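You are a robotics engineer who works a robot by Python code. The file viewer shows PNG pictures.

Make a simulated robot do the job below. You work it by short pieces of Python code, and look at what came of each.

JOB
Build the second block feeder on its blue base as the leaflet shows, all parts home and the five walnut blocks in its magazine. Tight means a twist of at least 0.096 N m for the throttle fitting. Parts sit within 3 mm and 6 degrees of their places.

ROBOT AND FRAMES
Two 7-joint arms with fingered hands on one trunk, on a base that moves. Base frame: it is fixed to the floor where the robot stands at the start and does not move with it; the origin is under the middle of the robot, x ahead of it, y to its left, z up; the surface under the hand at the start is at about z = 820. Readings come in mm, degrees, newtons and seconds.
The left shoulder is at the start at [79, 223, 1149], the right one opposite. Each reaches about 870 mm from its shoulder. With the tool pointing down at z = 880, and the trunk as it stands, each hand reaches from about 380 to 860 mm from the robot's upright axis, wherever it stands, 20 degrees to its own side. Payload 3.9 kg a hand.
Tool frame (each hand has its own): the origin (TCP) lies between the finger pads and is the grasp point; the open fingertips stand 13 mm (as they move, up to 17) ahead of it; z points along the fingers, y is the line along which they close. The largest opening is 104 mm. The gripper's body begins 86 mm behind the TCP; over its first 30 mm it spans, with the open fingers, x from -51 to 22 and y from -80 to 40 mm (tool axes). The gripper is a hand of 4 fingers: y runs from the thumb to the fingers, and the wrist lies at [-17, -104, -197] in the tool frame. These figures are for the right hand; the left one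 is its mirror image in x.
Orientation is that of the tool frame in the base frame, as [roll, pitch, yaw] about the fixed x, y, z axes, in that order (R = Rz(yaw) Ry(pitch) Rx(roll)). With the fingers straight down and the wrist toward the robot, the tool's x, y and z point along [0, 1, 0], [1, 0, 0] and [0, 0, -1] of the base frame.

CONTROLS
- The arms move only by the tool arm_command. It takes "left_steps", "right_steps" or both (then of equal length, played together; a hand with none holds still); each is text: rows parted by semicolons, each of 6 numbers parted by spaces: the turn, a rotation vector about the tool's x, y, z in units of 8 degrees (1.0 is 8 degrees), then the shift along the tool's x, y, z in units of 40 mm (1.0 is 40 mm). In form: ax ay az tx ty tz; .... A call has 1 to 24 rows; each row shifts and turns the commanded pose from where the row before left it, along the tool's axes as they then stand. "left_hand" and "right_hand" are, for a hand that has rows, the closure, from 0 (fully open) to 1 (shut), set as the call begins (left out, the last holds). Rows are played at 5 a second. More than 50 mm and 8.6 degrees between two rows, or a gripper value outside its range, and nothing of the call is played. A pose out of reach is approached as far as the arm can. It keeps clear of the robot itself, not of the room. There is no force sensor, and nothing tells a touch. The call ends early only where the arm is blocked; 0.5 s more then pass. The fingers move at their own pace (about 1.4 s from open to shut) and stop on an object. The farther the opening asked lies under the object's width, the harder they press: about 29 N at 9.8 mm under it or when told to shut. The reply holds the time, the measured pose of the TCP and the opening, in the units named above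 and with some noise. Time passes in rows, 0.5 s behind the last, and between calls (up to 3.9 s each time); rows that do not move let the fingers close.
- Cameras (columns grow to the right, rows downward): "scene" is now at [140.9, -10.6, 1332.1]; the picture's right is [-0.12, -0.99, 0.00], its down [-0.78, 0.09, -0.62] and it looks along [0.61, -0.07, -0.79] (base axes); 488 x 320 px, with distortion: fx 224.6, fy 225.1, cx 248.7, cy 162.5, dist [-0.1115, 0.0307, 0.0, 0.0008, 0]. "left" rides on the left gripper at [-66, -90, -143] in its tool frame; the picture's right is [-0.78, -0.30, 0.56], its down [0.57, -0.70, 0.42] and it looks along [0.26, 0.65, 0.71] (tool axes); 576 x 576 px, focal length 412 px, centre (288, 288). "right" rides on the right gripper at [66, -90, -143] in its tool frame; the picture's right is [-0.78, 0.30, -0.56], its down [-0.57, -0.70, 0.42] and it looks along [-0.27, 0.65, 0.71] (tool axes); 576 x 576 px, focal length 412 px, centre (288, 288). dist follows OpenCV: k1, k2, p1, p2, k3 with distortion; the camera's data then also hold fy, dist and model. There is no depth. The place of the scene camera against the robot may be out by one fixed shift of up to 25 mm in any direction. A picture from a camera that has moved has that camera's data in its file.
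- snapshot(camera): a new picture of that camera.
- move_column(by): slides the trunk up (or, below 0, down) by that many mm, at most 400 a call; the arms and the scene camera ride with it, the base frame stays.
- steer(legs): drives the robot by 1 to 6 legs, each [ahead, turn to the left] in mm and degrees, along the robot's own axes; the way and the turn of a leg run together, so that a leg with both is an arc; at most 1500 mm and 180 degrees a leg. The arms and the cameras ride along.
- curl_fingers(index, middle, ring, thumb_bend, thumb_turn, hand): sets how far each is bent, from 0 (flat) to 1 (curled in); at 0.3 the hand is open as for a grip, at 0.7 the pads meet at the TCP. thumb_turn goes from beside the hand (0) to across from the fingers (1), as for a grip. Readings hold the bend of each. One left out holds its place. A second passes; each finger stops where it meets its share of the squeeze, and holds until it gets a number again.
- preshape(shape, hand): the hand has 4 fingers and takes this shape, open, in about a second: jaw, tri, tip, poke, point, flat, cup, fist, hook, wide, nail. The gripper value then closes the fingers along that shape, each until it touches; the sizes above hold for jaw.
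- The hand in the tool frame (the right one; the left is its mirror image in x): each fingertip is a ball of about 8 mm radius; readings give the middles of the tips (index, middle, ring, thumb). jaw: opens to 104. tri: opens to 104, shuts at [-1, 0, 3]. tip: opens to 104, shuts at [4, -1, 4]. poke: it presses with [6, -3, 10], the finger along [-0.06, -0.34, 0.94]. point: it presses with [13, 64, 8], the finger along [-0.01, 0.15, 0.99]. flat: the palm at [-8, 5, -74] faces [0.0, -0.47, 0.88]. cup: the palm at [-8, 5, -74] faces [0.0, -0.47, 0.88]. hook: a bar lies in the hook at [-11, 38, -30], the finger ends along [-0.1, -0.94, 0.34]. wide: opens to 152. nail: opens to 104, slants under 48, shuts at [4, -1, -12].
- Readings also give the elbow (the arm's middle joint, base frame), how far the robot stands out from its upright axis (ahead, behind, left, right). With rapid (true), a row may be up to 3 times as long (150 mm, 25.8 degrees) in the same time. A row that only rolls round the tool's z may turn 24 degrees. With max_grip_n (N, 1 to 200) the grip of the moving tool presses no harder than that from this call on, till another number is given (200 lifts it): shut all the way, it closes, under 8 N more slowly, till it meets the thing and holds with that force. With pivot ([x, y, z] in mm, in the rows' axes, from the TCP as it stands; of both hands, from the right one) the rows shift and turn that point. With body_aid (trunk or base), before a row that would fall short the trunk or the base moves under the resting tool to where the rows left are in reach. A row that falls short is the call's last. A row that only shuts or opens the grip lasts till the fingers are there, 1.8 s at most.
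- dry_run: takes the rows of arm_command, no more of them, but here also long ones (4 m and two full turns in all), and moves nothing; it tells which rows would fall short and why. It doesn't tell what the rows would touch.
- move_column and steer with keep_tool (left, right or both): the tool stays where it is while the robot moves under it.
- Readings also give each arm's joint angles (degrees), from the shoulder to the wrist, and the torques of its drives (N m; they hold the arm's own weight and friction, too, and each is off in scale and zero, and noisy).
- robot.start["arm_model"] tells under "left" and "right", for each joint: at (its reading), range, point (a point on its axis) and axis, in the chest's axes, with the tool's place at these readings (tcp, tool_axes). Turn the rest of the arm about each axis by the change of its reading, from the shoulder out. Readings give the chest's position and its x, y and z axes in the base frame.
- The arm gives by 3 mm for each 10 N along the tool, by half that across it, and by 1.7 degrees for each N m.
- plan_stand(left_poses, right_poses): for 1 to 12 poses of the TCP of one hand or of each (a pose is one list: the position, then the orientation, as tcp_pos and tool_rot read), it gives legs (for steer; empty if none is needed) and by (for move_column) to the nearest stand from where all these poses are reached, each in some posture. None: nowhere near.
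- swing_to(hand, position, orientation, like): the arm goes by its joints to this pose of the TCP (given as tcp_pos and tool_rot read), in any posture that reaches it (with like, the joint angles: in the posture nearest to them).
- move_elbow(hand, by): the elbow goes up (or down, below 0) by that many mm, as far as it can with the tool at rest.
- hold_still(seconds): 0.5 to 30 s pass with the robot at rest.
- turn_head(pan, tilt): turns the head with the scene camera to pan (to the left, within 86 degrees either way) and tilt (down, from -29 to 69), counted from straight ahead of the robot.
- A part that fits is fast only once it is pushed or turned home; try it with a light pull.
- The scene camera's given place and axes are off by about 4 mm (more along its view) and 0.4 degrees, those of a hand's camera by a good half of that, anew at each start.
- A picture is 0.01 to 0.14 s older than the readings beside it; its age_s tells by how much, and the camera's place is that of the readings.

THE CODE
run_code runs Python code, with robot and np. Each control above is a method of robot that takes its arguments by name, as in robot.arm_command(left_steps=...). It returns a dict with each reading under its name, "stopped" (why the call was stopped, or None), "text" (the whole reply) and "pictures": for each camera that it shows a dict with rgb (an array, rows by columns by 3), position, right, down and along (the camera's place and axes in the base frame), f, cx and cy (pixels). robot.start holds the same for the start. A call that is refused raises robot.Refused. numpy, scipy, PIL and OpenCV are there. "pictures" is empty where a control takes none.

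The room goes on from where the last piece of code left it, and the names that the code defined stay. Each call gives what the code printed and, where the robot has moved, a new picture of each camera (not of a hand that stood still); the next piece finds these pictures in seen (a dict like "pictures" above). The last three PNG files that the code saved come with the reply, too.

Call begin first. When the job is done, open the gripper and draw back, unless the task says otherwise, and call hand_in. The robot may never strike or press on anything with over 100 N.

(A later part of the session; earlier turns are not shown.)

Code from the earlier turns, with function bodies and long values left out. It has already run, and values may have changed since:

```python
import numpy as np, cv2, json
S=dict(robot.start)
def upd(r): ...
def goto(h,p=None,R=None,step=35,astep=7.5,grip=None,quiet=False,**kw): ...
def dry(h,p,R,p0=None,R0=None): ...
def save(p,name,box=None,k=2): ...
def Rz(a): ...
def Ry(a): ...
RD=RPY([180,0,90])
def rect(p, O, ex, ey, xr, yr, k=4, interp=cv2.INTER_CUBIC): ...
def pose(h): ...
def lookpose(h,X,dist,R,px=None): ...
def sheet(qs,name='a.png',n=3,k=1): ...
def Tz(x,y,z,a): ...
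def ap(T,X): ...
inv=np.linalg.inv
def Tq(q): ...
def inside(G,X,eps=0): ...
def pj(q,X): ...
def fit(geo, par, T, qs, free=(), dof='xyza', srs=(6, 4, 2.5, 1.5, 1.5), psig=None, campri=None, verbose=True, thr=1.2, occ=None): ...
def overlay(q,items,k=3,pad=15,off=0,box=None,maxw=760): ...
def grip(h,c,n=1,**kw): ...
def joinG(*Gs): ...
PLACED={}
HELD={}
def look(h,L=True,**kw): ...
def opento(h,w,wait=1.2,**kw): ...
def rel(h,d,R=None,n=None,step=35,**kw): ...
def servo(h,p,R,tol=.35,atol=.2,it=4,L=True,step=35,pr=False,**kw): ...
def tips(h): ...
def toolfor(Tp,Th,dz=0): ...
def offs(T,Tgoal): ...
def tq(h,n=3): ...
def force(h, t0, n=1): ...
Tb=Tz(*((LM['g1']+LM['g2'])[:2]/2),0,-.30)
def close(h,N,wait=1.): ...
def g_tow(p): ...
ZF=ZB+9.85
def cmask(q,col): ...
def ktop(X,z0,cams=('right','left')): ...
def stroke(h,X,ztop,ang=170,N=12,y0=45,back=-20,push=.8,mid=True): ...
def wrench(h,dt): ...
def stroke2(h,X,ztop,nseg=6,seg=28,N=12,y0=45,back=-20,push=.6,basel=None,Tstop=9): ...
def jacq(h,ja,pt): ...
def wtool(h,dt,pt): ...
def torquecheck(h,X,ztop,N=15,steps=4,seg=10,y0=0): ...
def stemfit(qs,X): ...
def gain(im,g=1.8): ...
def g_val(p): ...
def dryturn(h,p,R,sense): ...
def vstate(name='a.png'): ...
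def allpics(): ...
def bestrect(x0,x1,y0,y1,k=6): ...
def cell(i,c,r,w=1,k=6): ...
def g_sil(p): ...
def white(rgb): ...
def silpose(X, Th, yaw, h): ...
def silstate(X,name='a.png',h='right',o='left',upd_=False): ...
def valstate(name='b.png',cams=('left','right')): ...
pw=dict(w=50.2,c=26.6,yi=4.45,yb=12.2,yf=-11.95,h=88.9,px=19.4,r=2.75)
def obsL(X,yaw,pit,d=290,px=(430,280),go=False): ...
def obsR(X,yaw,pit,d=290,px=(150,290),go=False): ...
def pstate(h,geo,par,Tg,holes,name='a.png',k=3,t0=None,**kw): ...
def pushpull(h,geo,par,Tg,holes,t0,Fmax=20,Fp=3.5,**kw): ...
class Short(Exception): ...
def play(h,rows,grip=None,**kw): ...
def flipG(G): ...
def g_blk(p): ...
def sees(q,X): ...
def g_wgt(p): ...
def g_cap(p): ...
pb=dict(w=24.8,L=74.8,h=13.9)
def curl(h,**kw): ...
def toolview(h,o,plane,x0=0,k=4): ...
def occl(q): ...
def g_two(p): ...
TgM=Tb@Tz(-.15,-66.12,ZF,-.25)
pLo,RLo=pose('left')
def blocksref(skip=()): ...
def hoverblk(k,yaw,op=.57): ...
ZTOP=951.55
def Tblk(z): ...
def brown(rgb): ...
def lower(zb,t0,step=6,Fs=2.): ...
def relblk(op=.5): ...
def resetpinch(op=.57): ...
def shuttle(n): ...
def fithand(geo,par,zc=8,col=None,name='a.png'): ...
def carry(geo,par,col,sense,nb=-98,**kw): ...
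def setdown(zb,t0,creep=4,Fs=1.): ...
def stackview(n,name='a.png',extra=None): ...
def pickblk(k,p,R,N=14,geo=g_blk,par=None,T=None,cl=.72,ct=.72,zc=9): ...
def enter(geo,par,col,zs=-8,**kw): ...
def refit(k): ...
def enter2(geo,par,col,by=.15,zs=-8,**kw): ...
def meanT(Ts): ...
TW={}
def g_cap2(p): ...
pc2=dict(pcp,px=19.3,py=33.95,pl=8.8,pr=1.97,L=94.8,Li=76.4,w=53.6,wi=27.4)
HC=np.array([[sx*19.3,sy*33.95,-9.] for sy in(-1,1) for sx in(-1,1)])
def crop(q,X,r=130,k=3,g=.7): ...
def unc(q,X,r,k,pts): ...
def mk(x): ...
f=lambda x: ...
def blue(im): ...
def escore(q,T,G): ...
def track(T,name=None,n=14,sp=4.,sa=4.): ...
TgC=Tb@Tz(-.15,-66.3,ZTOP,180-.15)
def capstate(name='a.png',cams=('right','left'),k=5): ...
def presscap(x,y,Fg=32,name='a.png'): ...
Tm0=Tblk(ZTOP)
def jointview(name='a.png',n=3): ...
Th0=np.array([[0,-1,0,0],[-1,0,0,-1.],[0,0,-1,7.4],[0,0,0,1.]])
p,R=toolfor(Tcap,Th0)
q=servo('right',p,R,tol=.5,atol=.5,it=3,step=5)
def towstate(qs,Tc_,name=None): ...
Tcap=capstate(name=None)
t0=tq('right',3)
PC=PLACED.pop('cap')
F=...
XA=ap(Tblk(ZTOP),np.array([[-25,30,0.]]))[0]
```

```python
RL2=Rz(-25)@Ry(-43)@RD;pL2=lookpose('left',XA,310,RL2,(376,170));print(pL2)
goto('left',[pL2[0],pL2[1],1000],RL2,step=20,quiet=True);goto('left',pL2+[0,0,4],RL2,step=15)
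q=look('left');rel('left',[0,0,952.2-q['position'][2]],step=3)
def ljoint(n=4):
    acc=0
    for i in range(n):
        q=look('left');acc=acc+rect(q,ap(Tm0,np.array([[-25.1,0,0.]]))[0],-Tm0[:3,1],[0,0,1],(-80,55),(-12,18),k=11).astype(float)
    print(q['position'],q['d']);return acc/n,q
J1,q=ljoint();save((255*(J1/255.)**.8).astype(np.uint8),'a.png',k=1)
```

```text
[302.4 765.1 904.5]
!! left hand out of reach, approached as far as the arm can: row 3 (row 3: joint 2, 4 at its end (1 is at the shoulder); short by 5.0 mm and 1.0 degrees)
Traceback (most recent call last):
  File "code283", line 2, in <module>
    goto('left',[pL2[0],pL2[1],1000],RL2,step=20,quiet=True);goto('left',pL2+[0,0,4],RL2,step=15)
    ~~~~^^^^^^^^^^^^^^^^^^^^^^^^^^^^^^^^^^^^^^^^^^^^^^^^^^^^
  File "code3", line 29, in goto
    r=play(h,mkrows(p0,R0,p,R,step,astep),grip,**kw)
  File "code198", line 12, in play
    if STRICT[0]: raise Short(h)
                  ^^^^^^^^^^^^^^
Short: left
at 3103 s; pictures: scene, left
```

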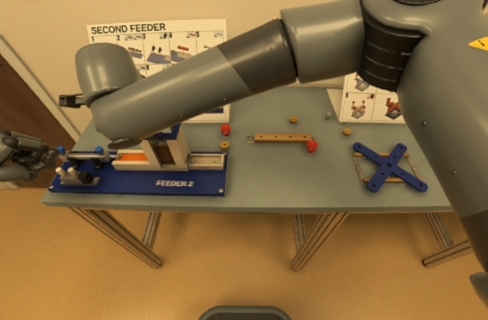

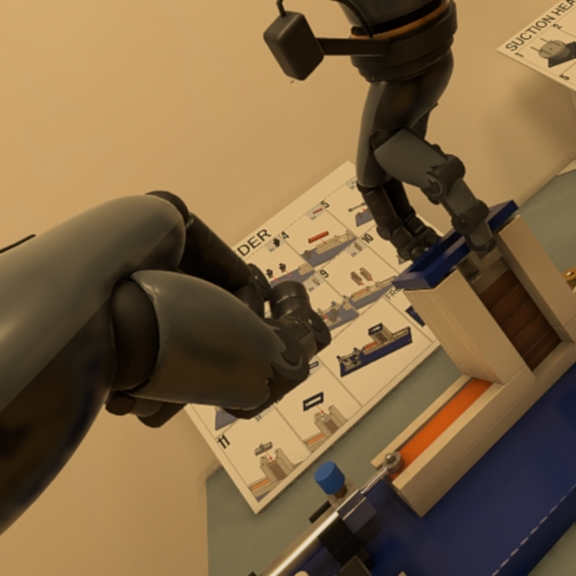

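```python
pL2=lookpose('left',XA,298,RL2,(376,170));print(pose('left')[0],pL2)
txt_=dry('left',pL2+[0,0,4],RL2);print(txt_[:300])
def ljoint(n=4):
    acc=0
    for i in range(n):
        q=look('left');acc=acc+rect(q,ap(Tm0,np.array([[-25.1,0,0.]]))[0],-Tm0[:3,1],[0,0,1],(-80,55),(-12,18),k=11).astype(float)
    print(q['position'],q['d']);return acc/n,q
if txt_.startswith('every'):
    goto('left',pL2+[0,0,4],RL2,step=15)
    q=look('left');rel('left',[0,0,952.2-q['position'][2]],step=3)
    J1,q=ljoint();save((255*(J1/255.)**.8).astype(np.uint8),'a.png',k=1)
```

```text
[307.  764.7 998.7] [312.9 759.4 904.7]
every row is in reach
left fingertips at the last pose, as now bent (base frame): [[529.0, 621.0, 948.0], [541.0, 636.0, 947.0], [551.0, 653.0, 949.0], [548.0, 583.0, 936.0]]
left at [313.5 759.1 910.3] err [ 0.6 -0.2  1.6] ang 0.7 w 0.0
[132.9 767.2 952.9] [-0.1 -0.4  0.1]
at 3105 s; pictures: scene, left, a.png
```

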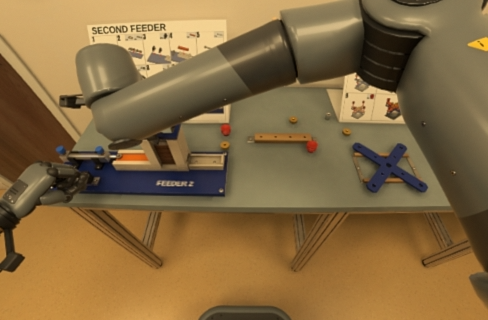

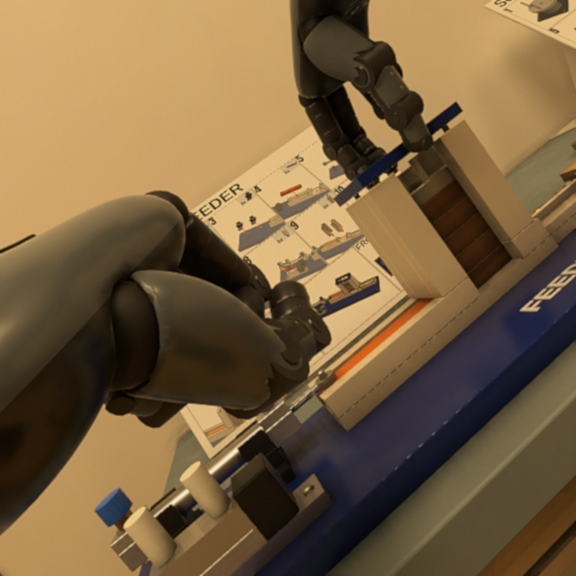

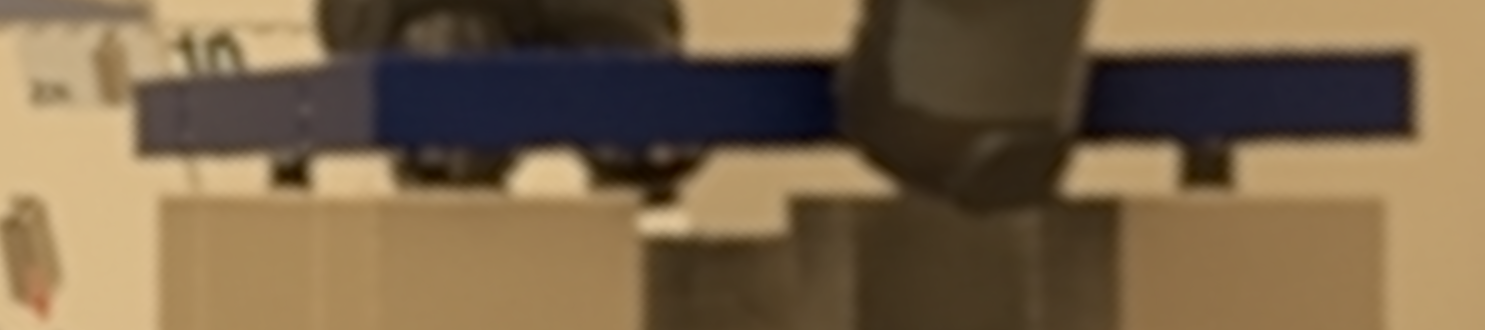

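```python
q=look('right');T=Tq(q)@HELD['right'][1]
for i in range(10):
    e=T[:3,3]-TgC[:3,3];F=force('right',t0,2);print(e.round(1),F)
    if F[2]<-6: break
    lat=-.4*e[:2]*(abs(e[:2])>.25) if F[2]>-2 else -.12*F[:2]
    rel('right',[lat[0],lat[1],-1.6],step=2);q=look('right');T=Tq(q)@HELD['right'][1]
J2,q=ljoint()
rel('right',[0,0,3],step=2);print(force('right',t0,2))
opento('right',70,wait=1.);HELD.pop('right',None);PLACED['cap']=PC
rel('right',[0,0,20],step=6);rel('right',[0,0,30],step=12)
J3,q=ljoint()
save((255*(np.vstack([J1,J2,J3])/255.)**.8).astype(np.uint8),'b.png',k=1)
Tcap=capstate()
```

```text
[-0.   1.1  5. ] [0.2 0.1 0.3]
[0.1 0.5 2.9] [ 0.2 -0.1  0.4]
[0.2 0.6 1.6] [0.4 0.3 0.1]
[0.3 0.7 1. ] [ 0.7  0.5 -2.8]
[0.3 0.9 0.6] [ 0.6  0.3 -5.2]
[0.3 0.6 0.3] [ 1.  -0.7 -8.9]
[132.4 767.2 952.9] [-0.9 -0.4  0.2]
[-0.8 -1.4 -2.7]
[133.  767.5 952.8] [-1.  -0.3 -0.1]
cap [-0.14, -0.24, 1.0] [0.1, 0.08, 0.53] [[-0.2, 0.3, -0.5], [-1.1, -0.3, -0.1]]
at 3116 s; pictures: scene, right, b.png, a.png
```

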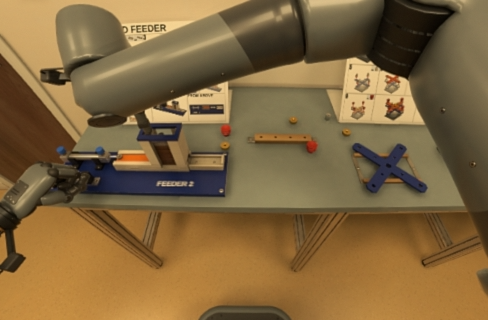

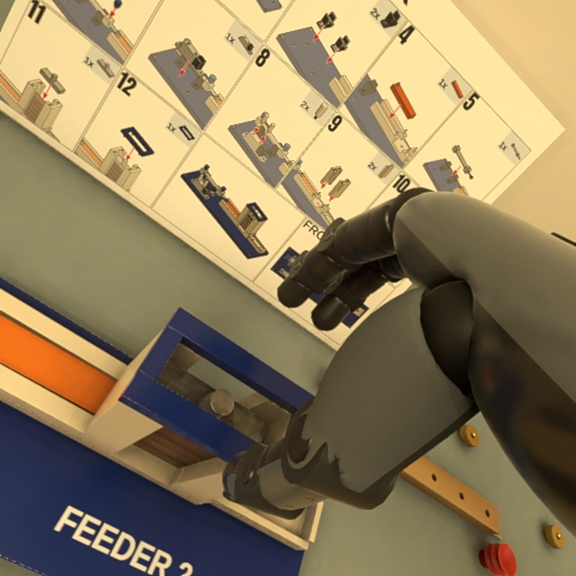

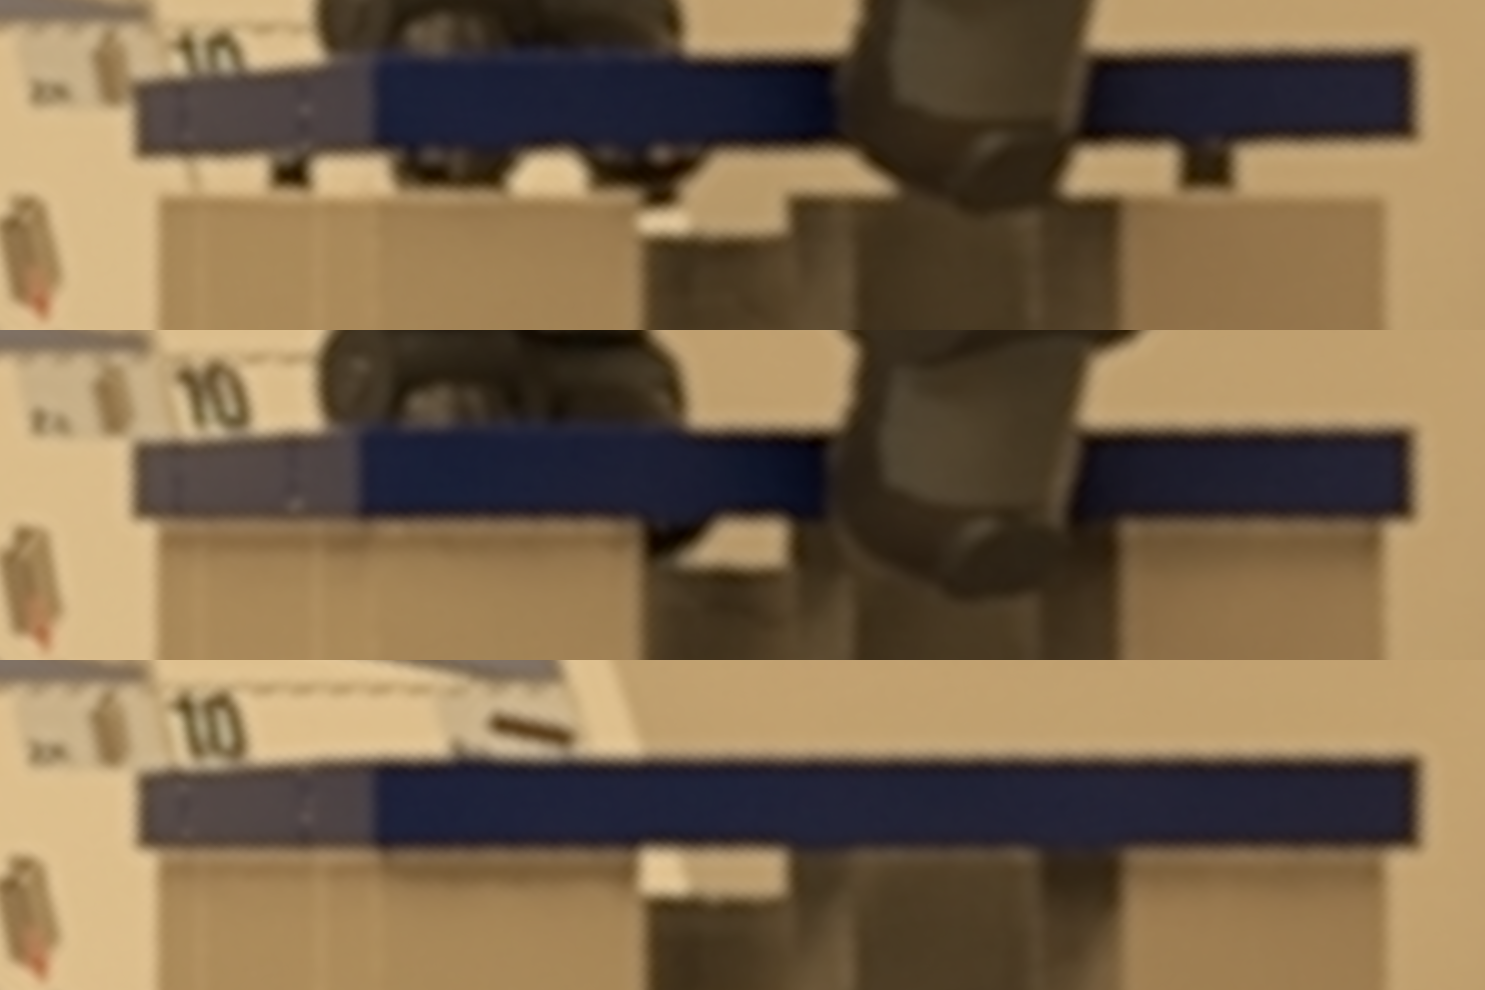

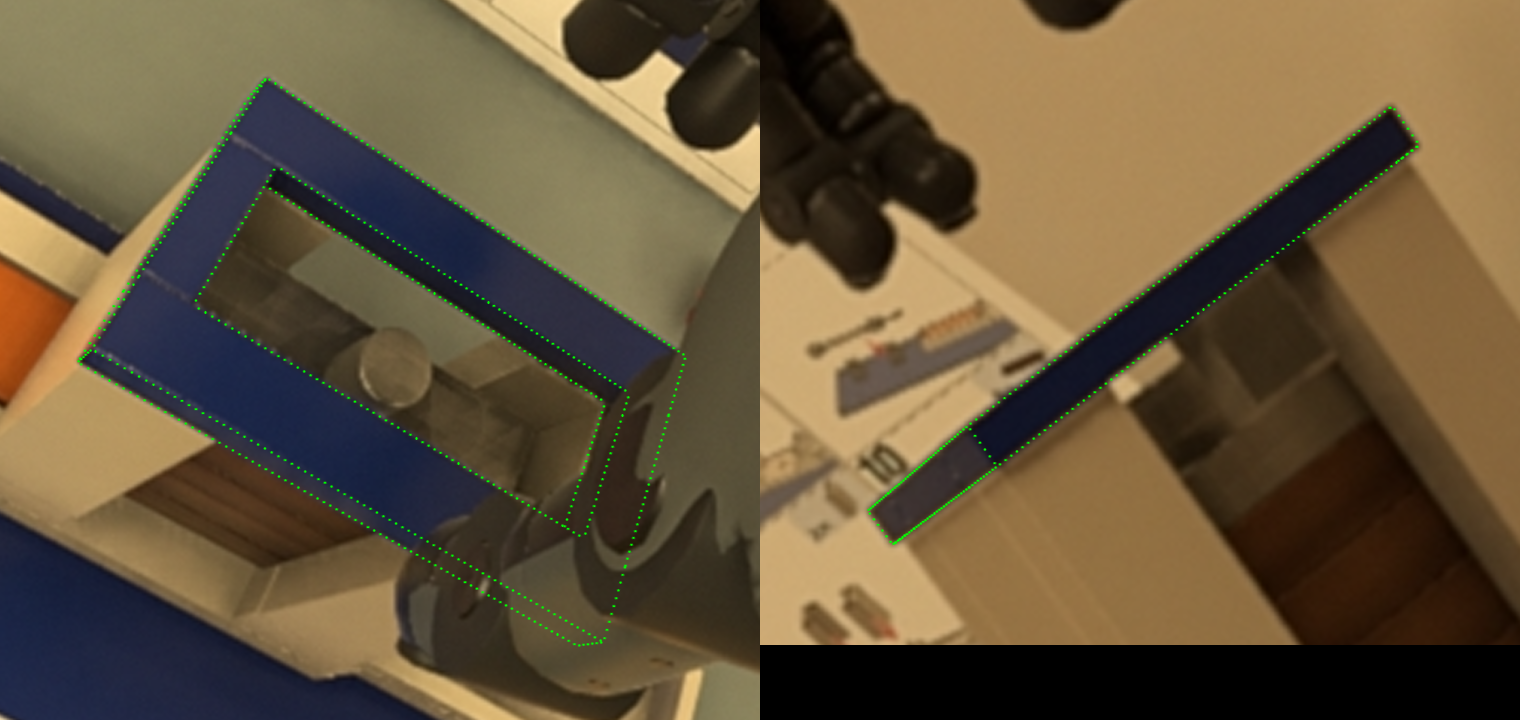

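```python
Th0=np.array([[0,-1,0,0],[-1,0,0,-1.],[0,0,-1,9.],[0,0,0,1.]])
TgC=Tb@Tz(-.15,-66.3,ZTOP+1.05,180-.05)
p,R=toolfor(TgC,Th0)
q=servo('right',p+[0,0,20],R,tol=.5,atol=.5,it=2,step=8)
q=servo('right',p,R,tol=.45,atol=.4,it=4,step=5)
opento('right',60,wait=.6);t0=tq('right',3)
close('right',14,wait=1.);close('right',29,wait=.6)
PC=PLACED.pop('cap')
HELD['right']=(g_cap2(pc2),inv(Tq(look('right')))@Tcap)
T,e,a,F=pstate('right',g_cap2,pc2,TgC,HC,k=4,t0=t0)
for i in range(14):
    lat=-.3*e[:2]*(abs(e[:2])>.3) if F[2]>-3 else -.12*F[:2]
    rel('right',[lat[0],lat[1],-2],step=2)
    T,e,a,F=pstate('right',g_cap2,pc2,TgC,HC,k=4,t0=t0)
    if F[2]<-21 or abs(a[:2]).max()>1.5 or np.hypot(*F[:2])>5 or HELD['right'][1][2,3]<6.2: break
tips('right')
```

```text
servo end 2 [421.3, 594.7, 980.8] [0.67, 1.16, -0.78] [0.11, -0.14, 0.08]
 servo end 2 [420.3, 593.7, 961.7] [-0.25, 0.17, 0.1] [-0.22, 0.21, 0.11]
right w 47.7 [[10.5, 32.3, 3.9], [-10.4, 32.4, 4.2], [-30.1, -5.1, -64.2], [-0.4, -34.2, 2.9]] [0.52, 0.52, 1.0, 0.52, 1.0]
right w 42.9 [[10.3, 30.8, 3.6], [-11.1, 31.0, 4.6], [-30.4, -3.6, -65.3], [0.1, -32.8, 2.5]] [0.52, 0.52, 1.0, 0.6, 1.0]
e [0.7, -0.3, -0.1] a [0.1, -0.0, 0.3] holes [[0.5, -0.2, -0.1], [0.5, -0.4, -0.1], [0.9, -0.2, -0.0], [0.9, -0.4, -0.0]] F [0.3, -0.0, 0.4] inh 9.2
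e [0.6, -0.2, -0.1] a [0.1, 0.1, 0.4] holes [[0.4, -0.1, -0.2], [0.4, -0.3, -0.2], [0.8, -0.1, -0.1], [0.8, -0.3, -0.1]] F [1.4, 0.7, -4.2] inh 8.9
e [0.7, -0.2, -0.1] a [0.0, 0.1, 0.3] holes [[0.5, -0.1, -0.1], [0.5, -0.3, -0.2], [0.9, -0.1, -0.1], [0.9, -0.3, -0.1]] F [1.7, -0.7, -8.2] inh 8.7
e [0.6, -0.4, -0.2] a [0.0, 0.1, 0.2] holes [[0.5, -0.3, -0.2], [0.5, -0.5, -0.3], [0.8, -0.3, -0.1], [0.8, -0.5, -0.2]] F [1.9, -1.1, -12.1] inh 8.6
e [0.6, -0.4, -0.2] a [0.0, 0.1, 0.2] holes [[0.5, -0.3, -0.2], [0.5, -0.5, -0.3], [0.8, -0.3, -0.2], [0.8, -0.5, -0.2]] F [2.2, -1.0, -14.1] inh 8.4
e [0.6, -0.3, -0.2] a [0.0, 0.2, 0.2] holes [[0.5, -0.2, -0.2], [0.5, -0.3, -0.3], [0.8, -0.2, -0.1], [0.8, -0.3, -0.2]] F [2.3, 0.1, -17.2] inh 8.1
e [0.6, -0.3, -0.2] a [0.0, 0.2, 0.2] holes [[0.5, -0.2, -0.2], [0.5, -0.3, -0.3], [0.7, -0.2, -0.1], [0.7, -0.3, -0.3]] F [2.4, 0.7, -19.6] inh 8.0
e [0.6, -0.2, -0.2] a [0.0, 0.1, 0.2] holes [[0.5, -0.2, -0.2], [0.5, -0.3, -0.3], [0.7, -0.2, -0.2], [0.7, -0.3, -0.3]] F [1.4, 0.1, -23.1] inh 7.6
right w 42.8 [[10.3, 30.8, 3.6], [-10.8, 30.8, 3.0], [-30.4, -3.6, -65.3], [-1.8, -33.0, 2.6]] [0.52, 0.52, 1.0, 0.6, 1.0]
at 3135 s; pictures: scene, right, a.png
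```

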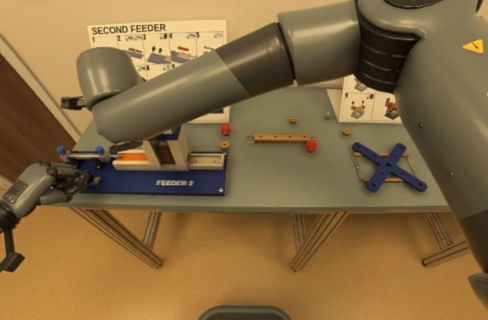

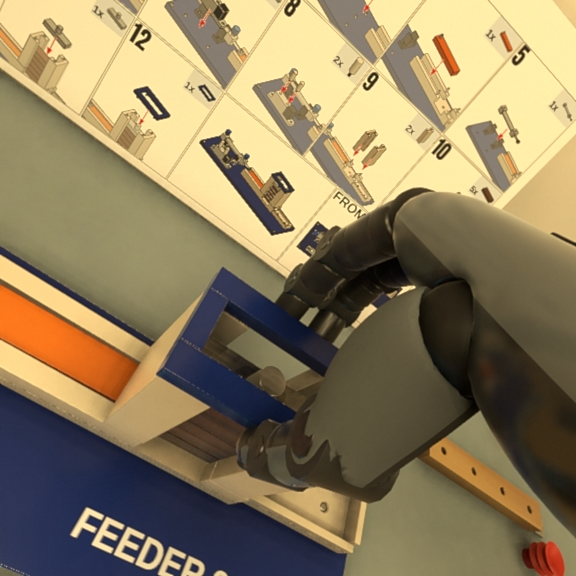

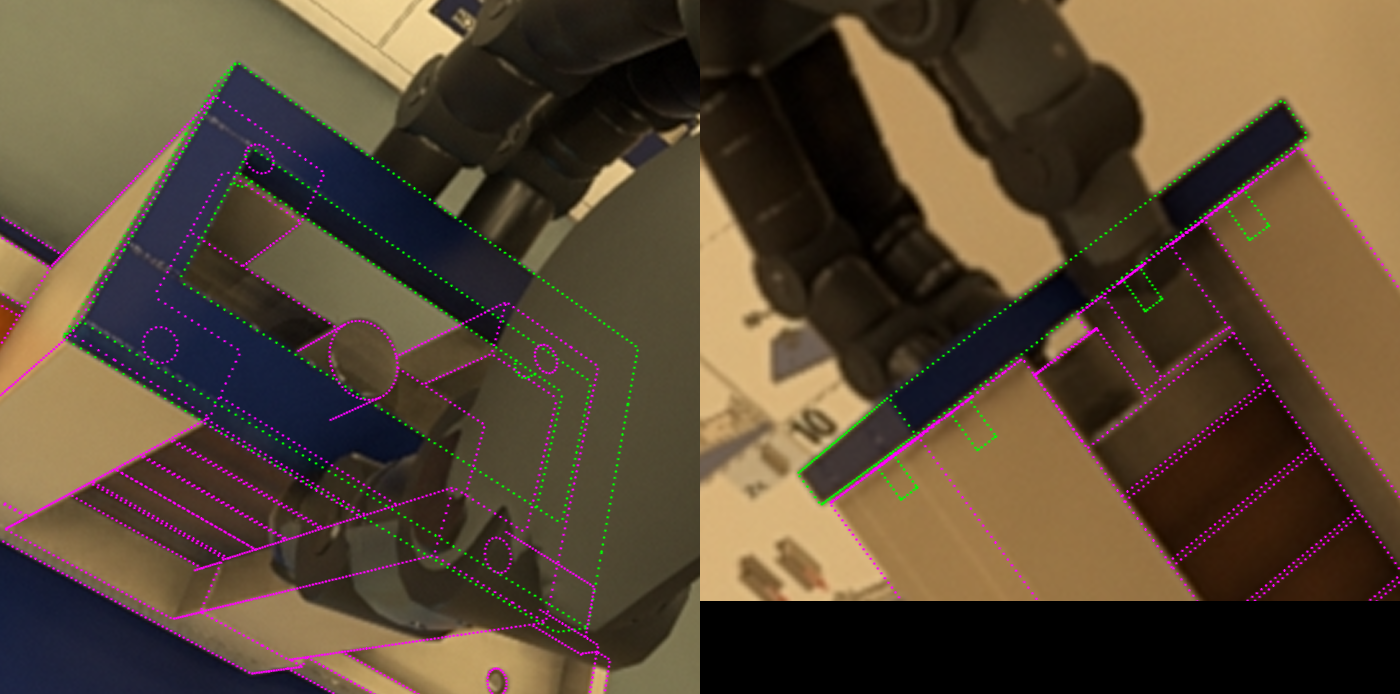

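```python
for i in range(14):
    dz=float(np.clip((-F[2]+1)*.3,1.,4))
    rel('right',[-.12*F[0],-.12*F[1],dz],step=2);T,e,a,F=pstate('right',g_cap2,pc2,TgC,HC,k=4,t0=t0)
    if F[2]>3.5 or e[2]>2: break
towstate([look('right'),look('left')],T)
J4,q=ljoint();save((255*(J4/255.)**.8).astype(np.uint8),'b.png',k=1)
```

```text
e [0.5, -0.3, -0.2] a [0.1, 0.2, 0.3] holes [[0.3, -0.2, -0.2], [0.3, -0.4, -0.3], [0.7, -0.2, -0.1], [0.7, -0.4, -0.2]] F [-0.6, -1.0, -16.8] inh 7.6
e [0.2, -0.4, -0.3] a [0.0, 0.2, 0.5] holes [[-0.0, -0.2, -0.3], [-0.0, -0.5, -0.4], [0.5, -0.2, -0.2], [0.5, -0.5, -0.4]] F [-0.9, -2.4, -9.6] inh 8.2
e [0.1, -0.2, -0.2] a [0.1, 0.1, 0.5] holes [[-0.2, -0.1, -0.2], [-0.2, -0.4, -0.3], [0.5, -0.1, -0.1], [0.5, -0.4, -0.2]] F [-0.6, -1.1, -3.7] inh 8.4
e [-0.3, -0.6, -0.2] a [0.0, 0.2, 0.6] holes [[-0.6, -0.4, -0.1], [-0.6, -0.8, -0.3], [0.1, -0.4, -0.1], [0.1, -0.8, -0.2]] F [-1.2, -1.8, -2.6] inh 8.5
e [-0.3, -0.5, -0.1] a [0.1, 0.2, 0.6] holes [[-0.7, -0.3, -0.1], [-0.7, -0.7, -0.2], [0.1, -0.3, -0.0], [0.1, -0.7, -0.2]] F [-0.9, -1.0, -0.8] inh 8.6
e [-0.2, -0.3, 0.3] a [0.3, -0.1, 0.7] holes [[-0.6, -0.1, 0.0], [-0.6, -0.6, 0.1], [0.2, -0.1, 0.4], [0.2, -0.6, 0.5]] F [-0.6, -0.3, 0.8] inh 8.8
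e [0.1, -0.7, 1.5] a [0.2, -0.0, 0.9] holes [[-0.5, -0.4, 1.4], [-0.4, -1.0, 1.4], [0.6, -0.4, 1.6], [0.6, -1.0, 1.6]] F [0.0, -0.2, 0.3] inh 8.9
e [0.3, -0.3, 1.9] a [0.3, -0.0, 0.9] holes [[-0.2, -0.0, 1.8], [-0.2, -0.6, 1.8], [0.8, -0.0, 2.1], [0.8, -0.6, 2.1]] F [-0.3, -0.2, 0.7] inh 8.9
e [0.4, 0.1, 2.9] a [0.3, -0.2, 0.6] holes [[0.1, 0.2, 2.7], [0.1, -0.2, 2.8], [0.7, 0.2, 3.0], [0.7, -0.2, 3.1]] F [-0.4, -0.3, 1.2] inh 8.8
   A [-0.5, -0.4, -0.2] [0.1, 0.0, 0.6]   B [-0.2, -0.0, -0.1] [-0.2, -0.5, -0.5]
[133.1 767.3 952.7] [ 0.2 -0.6  0.6]
at 3144 s; pictures: scene, right, a.png, b.png
```

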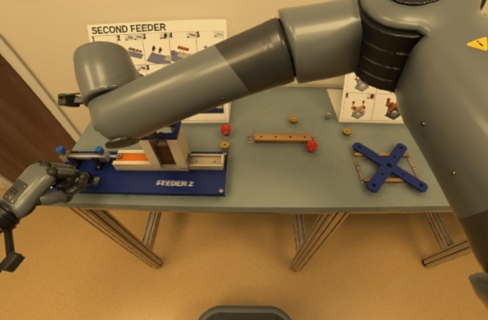

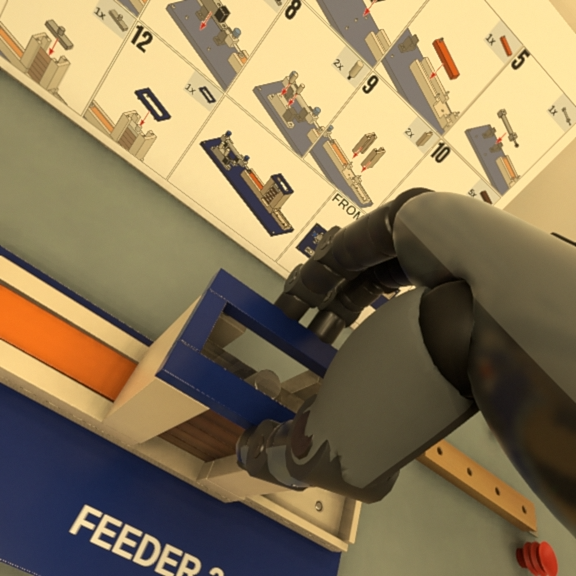

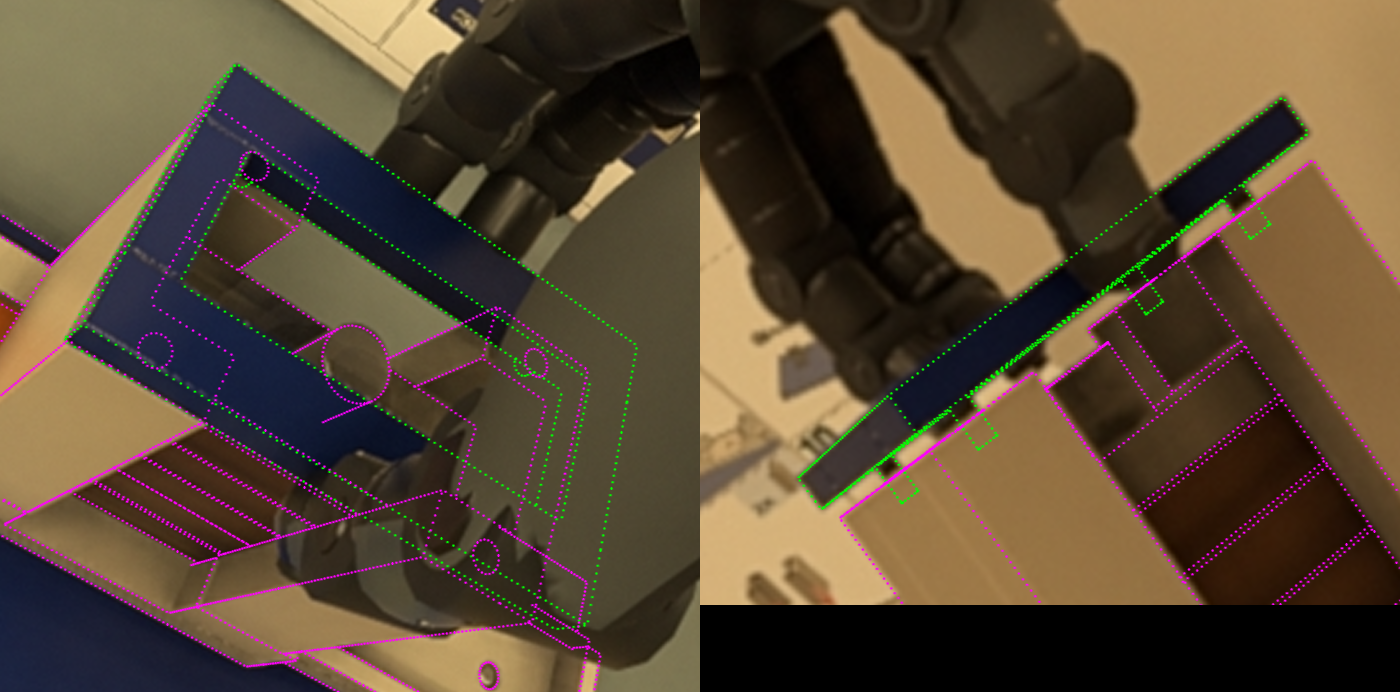

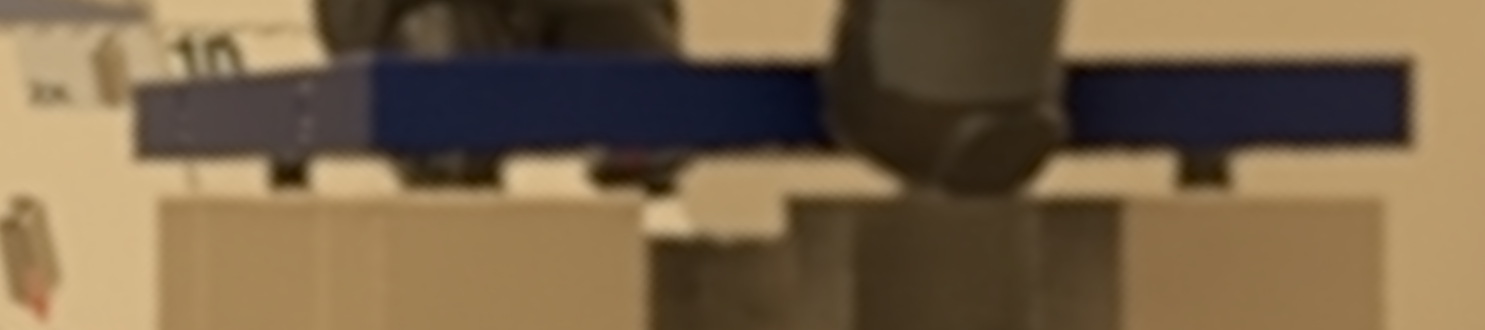

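```python
grip('right',1,max_grip_n=14)
for i in range(10):
    lat=-.4*e[:2]*(abs(e[:2])>.25) if F[2]>-2 else -.12*F[:2]
    rel('right',[lat[0],lat[1],-1.6],step=2);T,e,a,F=pstate('right',g_cap2,pc2,TgC,HC,k=4,t0=t0)
    if F[2]<-6: break
rel('right',[-.2*F[0],-.2*F[1],3],step=2);print(force('right',t0,2))
opento('right',70,wait=1.2);HELD.pop('right',None);PLACED['cap']=PC
rel('right',[0,0,20],step=6);rel('right',[0,0,35],step=12)
J3,q=ljoint();save((255*(J3/255.)**.8).astype(np.uint8),'b.png',k=1)
Tcap=capstate(name=None);towstate([look('right'),look('left')],Tcap,'a.png')
```

```text
e [-0.7, -0.3, 1.7] a [0.1, 0.1, -0.1] holes [[-0.6, -0.3, 1.7], [-0.6, -0.2, 1.6], [-0.7, -0.3, 1.8], [-0.7, -0.2, 1.7]] F [-0.5, -0.0, 0.3] inh 8.8
e [-0.4, -0.2, 0.2] a [0.1, -0.2, 0.3] holes [[-0.6, -0.1, 0.1], [-0.6, -0.4, 0.2], [-0.2, -0.1, 0.3], [-0.2, -0.4, 0.4]] F [-0.0, 0.3, 0.3] inh 9.0
e [-0.3, -0.1, -0.1] a [0.1, -0.1, 0.4] holes [[-0.6, 0.1, -0.2], [-0.6, -0.2, -0.1], [-0.1, 0.1, -0.0], [-0.1, -0.2, 0.0]] F [0.4, 0.5, -2.4] inh 8.6
e [-0.4, -0.3, -0.2] a [0.1, 0.2, 0.5] holes [[-0.6, -0.1, -0.2], [-0.6, -0.4, -0.3], [-0.0, -0.1, -0.1], [-0.0, -0.4, -0.2]] F [-0.0, -1.0, -4.8] inh 8.4
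e [-0.4, -0.1, -0.2] a [0.1, 0.2, 0.5] holes [[-0.7, 0.1, -0.2], [-0.7, -0.3, -0.3], [-0.0, 0.1, -0.1], [-0.0, -0.3, -0.3]] F [0.2, -0.2, -6.9] inh 8.2
[-0.5 -0.9 -2.1]
[133.  767.4 952.8] [-0.4 -0.1  0.4]
cap [-0.43, -0.31, 0.03] [0.12, 0.19, 0.43] [[-1.0, 0.4, 0.4], [-0.4, -0.1, 0.4]]
   A [-0.2, -0.5, -0.0] [0.0, -0.1, 0.4]   B [-0.5, 0.0, -0.2] [-0.6, -1.1, -0.5]
at 3156 s; pictures: scene, right, b.png, a.png
```

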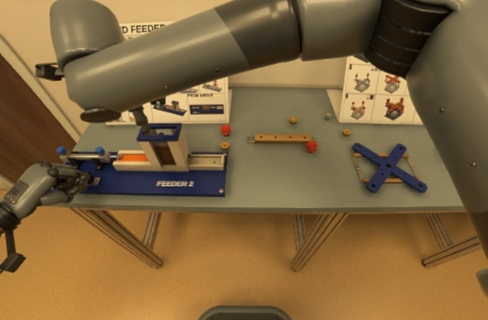

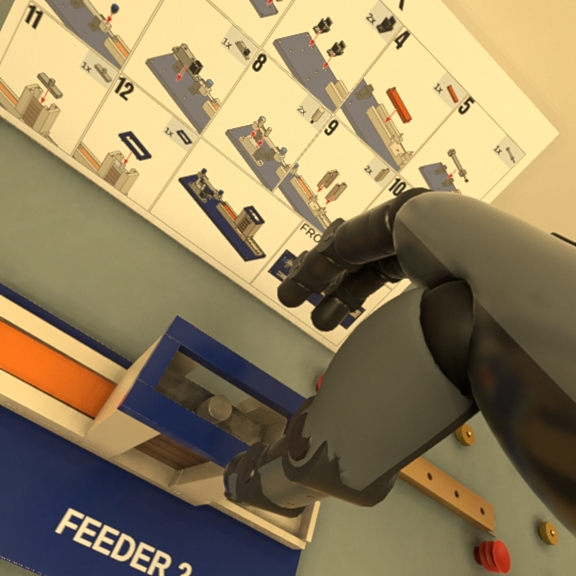

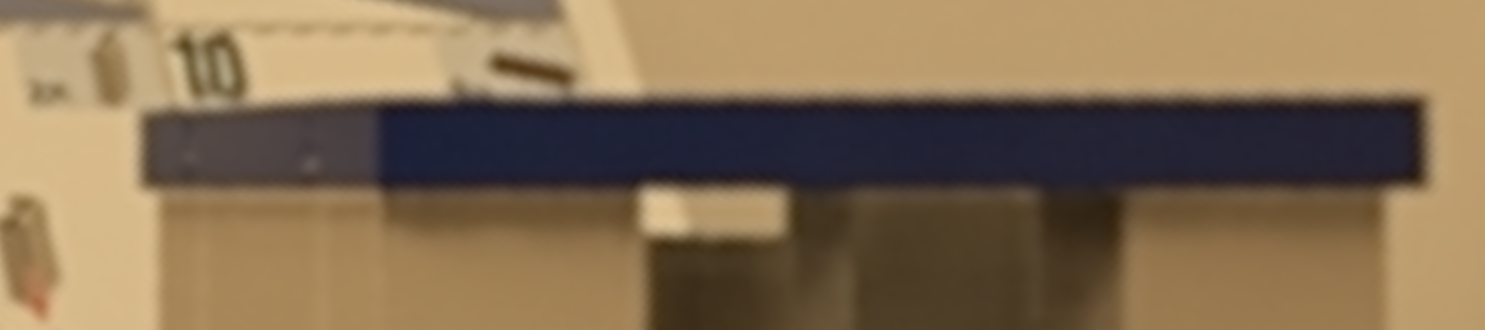

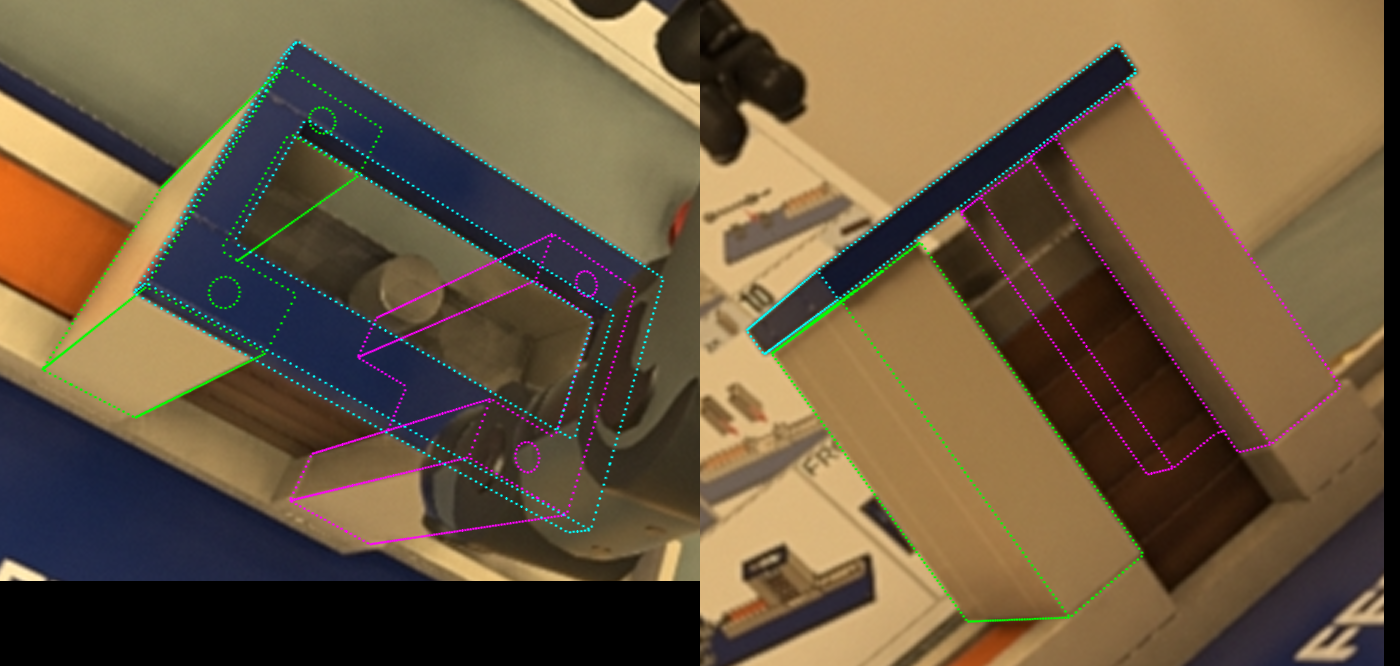

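```python
goto('right',[410,560,1040],step=20,quiet=True)
upd(robot.preshape(shape='fist',hand='right'))
goto('left',[320,757,960],step=15,quiet=True)
goto('left',pLo,RLo,step=15)
Xe=ap(Tb,np.array([[0,-112,853.]]))[0]
for yaw,pit in ((70,-25),(85,-25),(60,-30)): obsR(Xe,yaw,pit,d=300,px=(170,220))
print([k for k in PLACED])
```

```text
left at [ 354.   740.6 1006.7] err [ 2.3 -2.  -2. ] ang 0.4 w 0.0
70 -25 [451. 395. 888.] az 73 el 25 [389. 282. 875.] [ 510.  437. 1023.] every row is in reach

85 -25 [489. 409. 888.] az 88 el 25 [451. 303. 875.] [ 543.  445. 1023.] every row is in reach

60 -30 [423. 390. 877.] az 63 el 20 [343. 270. 859.] [ 482.  432. 1009.] every row is in reach

['guide', 'tray', 'clip2', 'clip1', 'pusher', 'cyl', 'th1', 'th2', 'valve', 'si1', 'si2', 'towA', 'towB', 'b1', 'b2', 'b3', 'b4', 'b5', 'wgt', 'cap']
at 3161 s; pictures: scene, right, left
```

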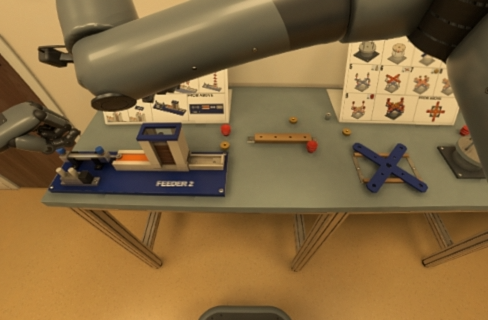

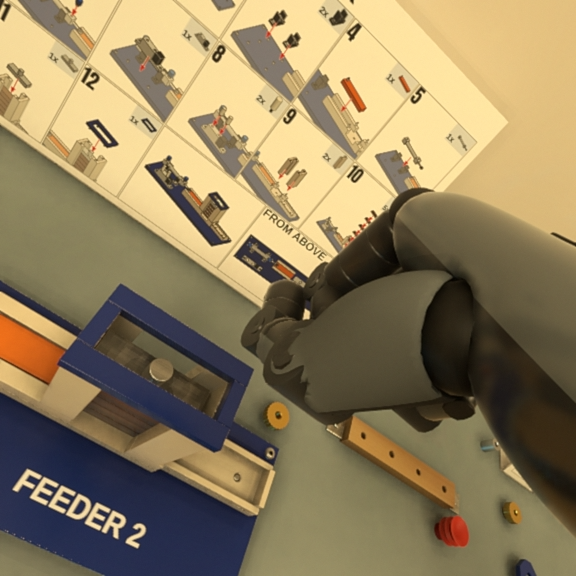

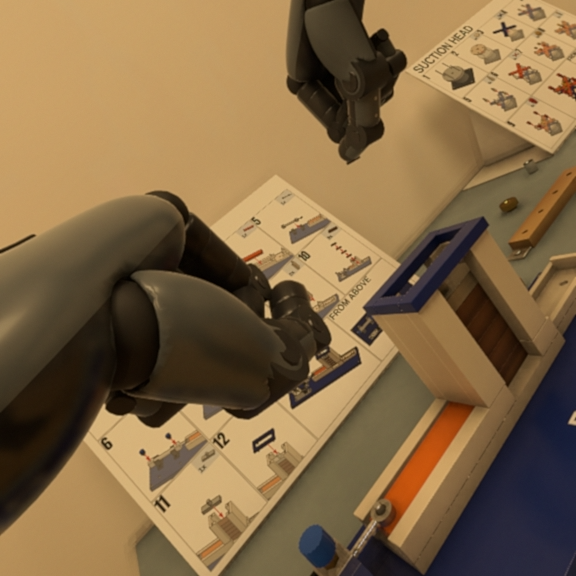

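```python
R=Rz(70)@Ry(-25)@RD;p=lookpose('right',Xe,300,R,(170,220))+[0,0,8]
goto('right',[420,420,1040],step=25,quiet=True);goto('right',[p[0],p[1],990],R,step=20,quiet=True);goto('right',p,R,step=15)
q=look('right')
Tk,_=fit(g_blk,pb,TgM,[cmask(dict(q),brown)],dof='xya',psig=[1,4,2,2,2,1],verbose=True,occ=lambda X:inside(joinG(*[PLACED[k] for k in PLACED if k!='b1']),ap(inv(Tb),X),.3));print(offs(Tk,TgM))
u,v=pj(q,Xe[None])[0].astype(int)
save(np.hstack([crop(q,Xe,60,6,.65),(255*(np.array(overlay(q,[(g_blk(pb),Tk),(joinG(PLACED['tray'],PLACED['guide'],PLACED['towB']),Tb)],k=6,box=np.array([u-60,v-60,u+60,v+60])))/255.)**.65).astype(np.uint8)]),'a.png',k=1)
```

```text
right at [449.8 397.1 897.1] err [-0.9  1.7  0.7] ang 0.2 w 0.0
fit n [8] inl 1.00 med 0.09 pos [419.67, 595.79, 845.35] rpy [0.0, 0.0, -0.41] sd [0.6, 0.4, 0.86] {} 
(array([0.1, 2.1, 0. ]), array([0. , 0. , 0.1]))
at 3167 s; pictures: scene, right, a.png
```

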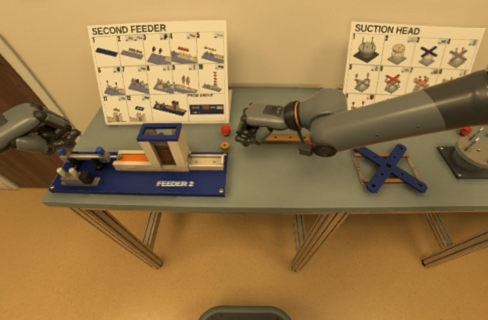

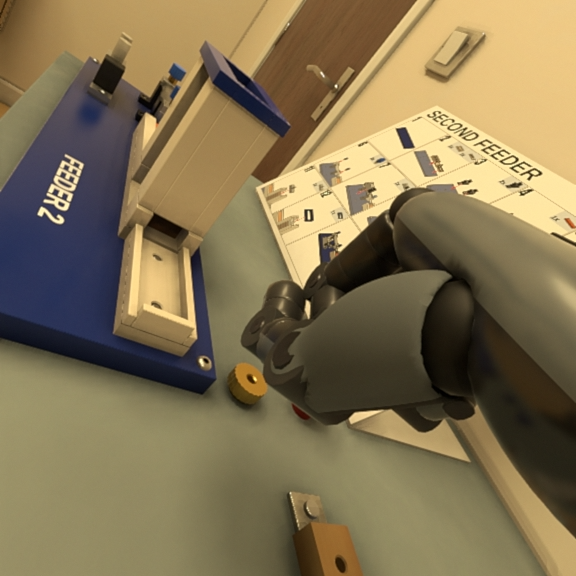

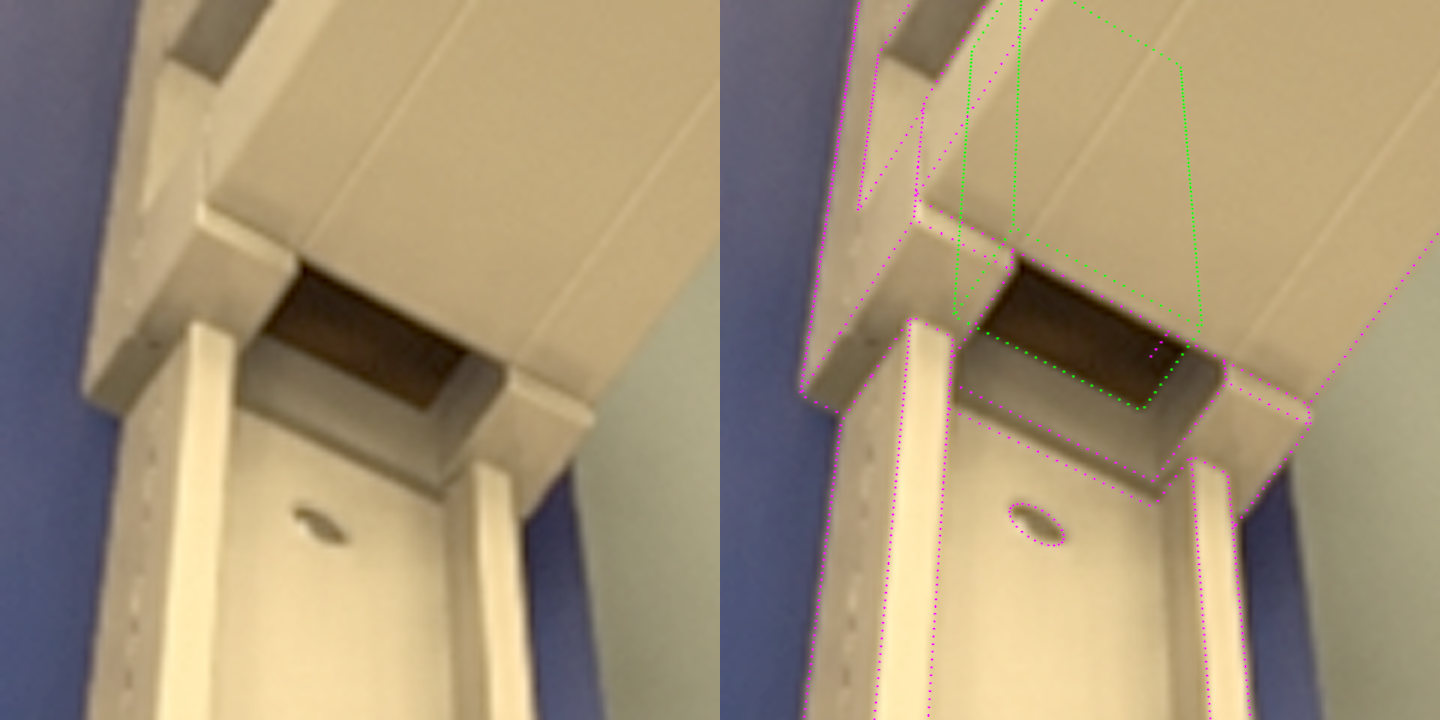

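```python
def floorview(q):
    im=rect(q,ap(Tb,np.array([[0,0,ZF]]))[0],Tb[:3,0],Tb[:3,1],(-22,22),(-125,-85),k=16)
    im=(255*(im/255.)**.6).astype(np.uint8).copy()
    for y in range(-120,-89,5): cv2.line(im,(0,int((-85-y)*16)),(40,int((-85-y)*16)),(255,0,0),1);cv2.putText(im,str(y),(42,int((-85-y)*16)+4),0,.5,(255,0,0),1)
    return im
F1=floorview(q)
Xe2=ap(Tb,np.array([[0,-104,ZF]]))[0]
for yaw,pit,d in ((80,-5,250),(80,-12,240)): obsR(Xe2,yaw,pit,d=d,px=(170,220))
print(pb,PLACED['guide']['box'],PLACED['pusher']['box'],TgM[:3,3],ap(inv(Tb),TgM[:3,3][None]))
```

```text
80 -5 [484. 466. 889.] az 84 el 45 [444. 395. 894.] [ 541.  512. 1021.] every row is in reach

80 -12 [484. 470. 873.] az 84 el 38 [442. 384. 872.] [ 541.  513. 1008.] every row is in reach

{'w': 24.8, 'L': 74.8, 'h': 13.9} [(np.float64(-25.210522464717446), np.float64(24.91052246471745), np.float64(-116.28641978048321), np.float64(88.81444912703296), np.float64(835.5), np.float64(845.35)), (np.float64(-25.210522464717446), np.float64(-13.72240241641638), np.float64(-116.28641978048321), np.float64(-88.48307106801646), np.float64(844.35), np.float64(861.5)), (np.float64(-25.210522464717446), np.float64(-13.72240241641638), np.float64(-44.158913436765275), np.float64(88.81444912703296), np.float64(844.35), np.float64(861.5)), (np.float64(13.422402416416379), np.float64(24.91052246471745), np.float64(-116.28641978048321), np.float64(-88.48307106801646), np.float64(844.35), np.float64(861.5)), (np.float64(13.422402416416379), np.float64(24.91052246471745), np.float64(-44.158913436765275), np.float64(88.81444912703296), np.float64(844.35), np.float64(861.5))] [(np.float64(-13.11482102480726), np.float64(11.985178975192742), np.float64(-27.42474655554016), np.float64(85.34154818295562), np.float64(846.1685612102218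), np.float64(859.1685612102218))] [419.6 593.7 845.4] [[ -0.1 -66.1 845.4]]
at 3167 s; pictures: scene
```

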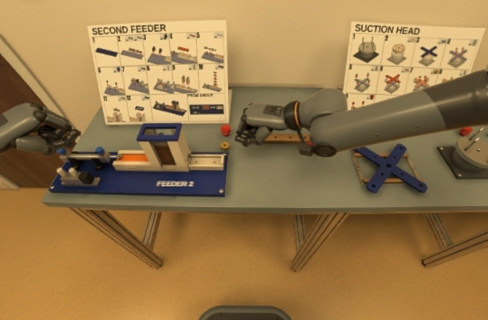

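```python
R=Rz(80)@Ry(-5)@RD;p=lookpose('right',Xe2,255,R,(170,220))
goto('right',p+[0,-15,25],R,step=15,quiet=True);goto('right',p,R,step=10)
q=look('right');F2=floorview(q);print(q['position'])
save(np.hstack([F1,F2]),'a.png',k=1)
```

```text
right at [483.9 461.3 891. ] err [ 0.2 -1.5 -1.3] ang 0.4 w 0.0
[ 401.1  373.5 1024.1]
at 3170 s; pictures: scene, right, a.png
```

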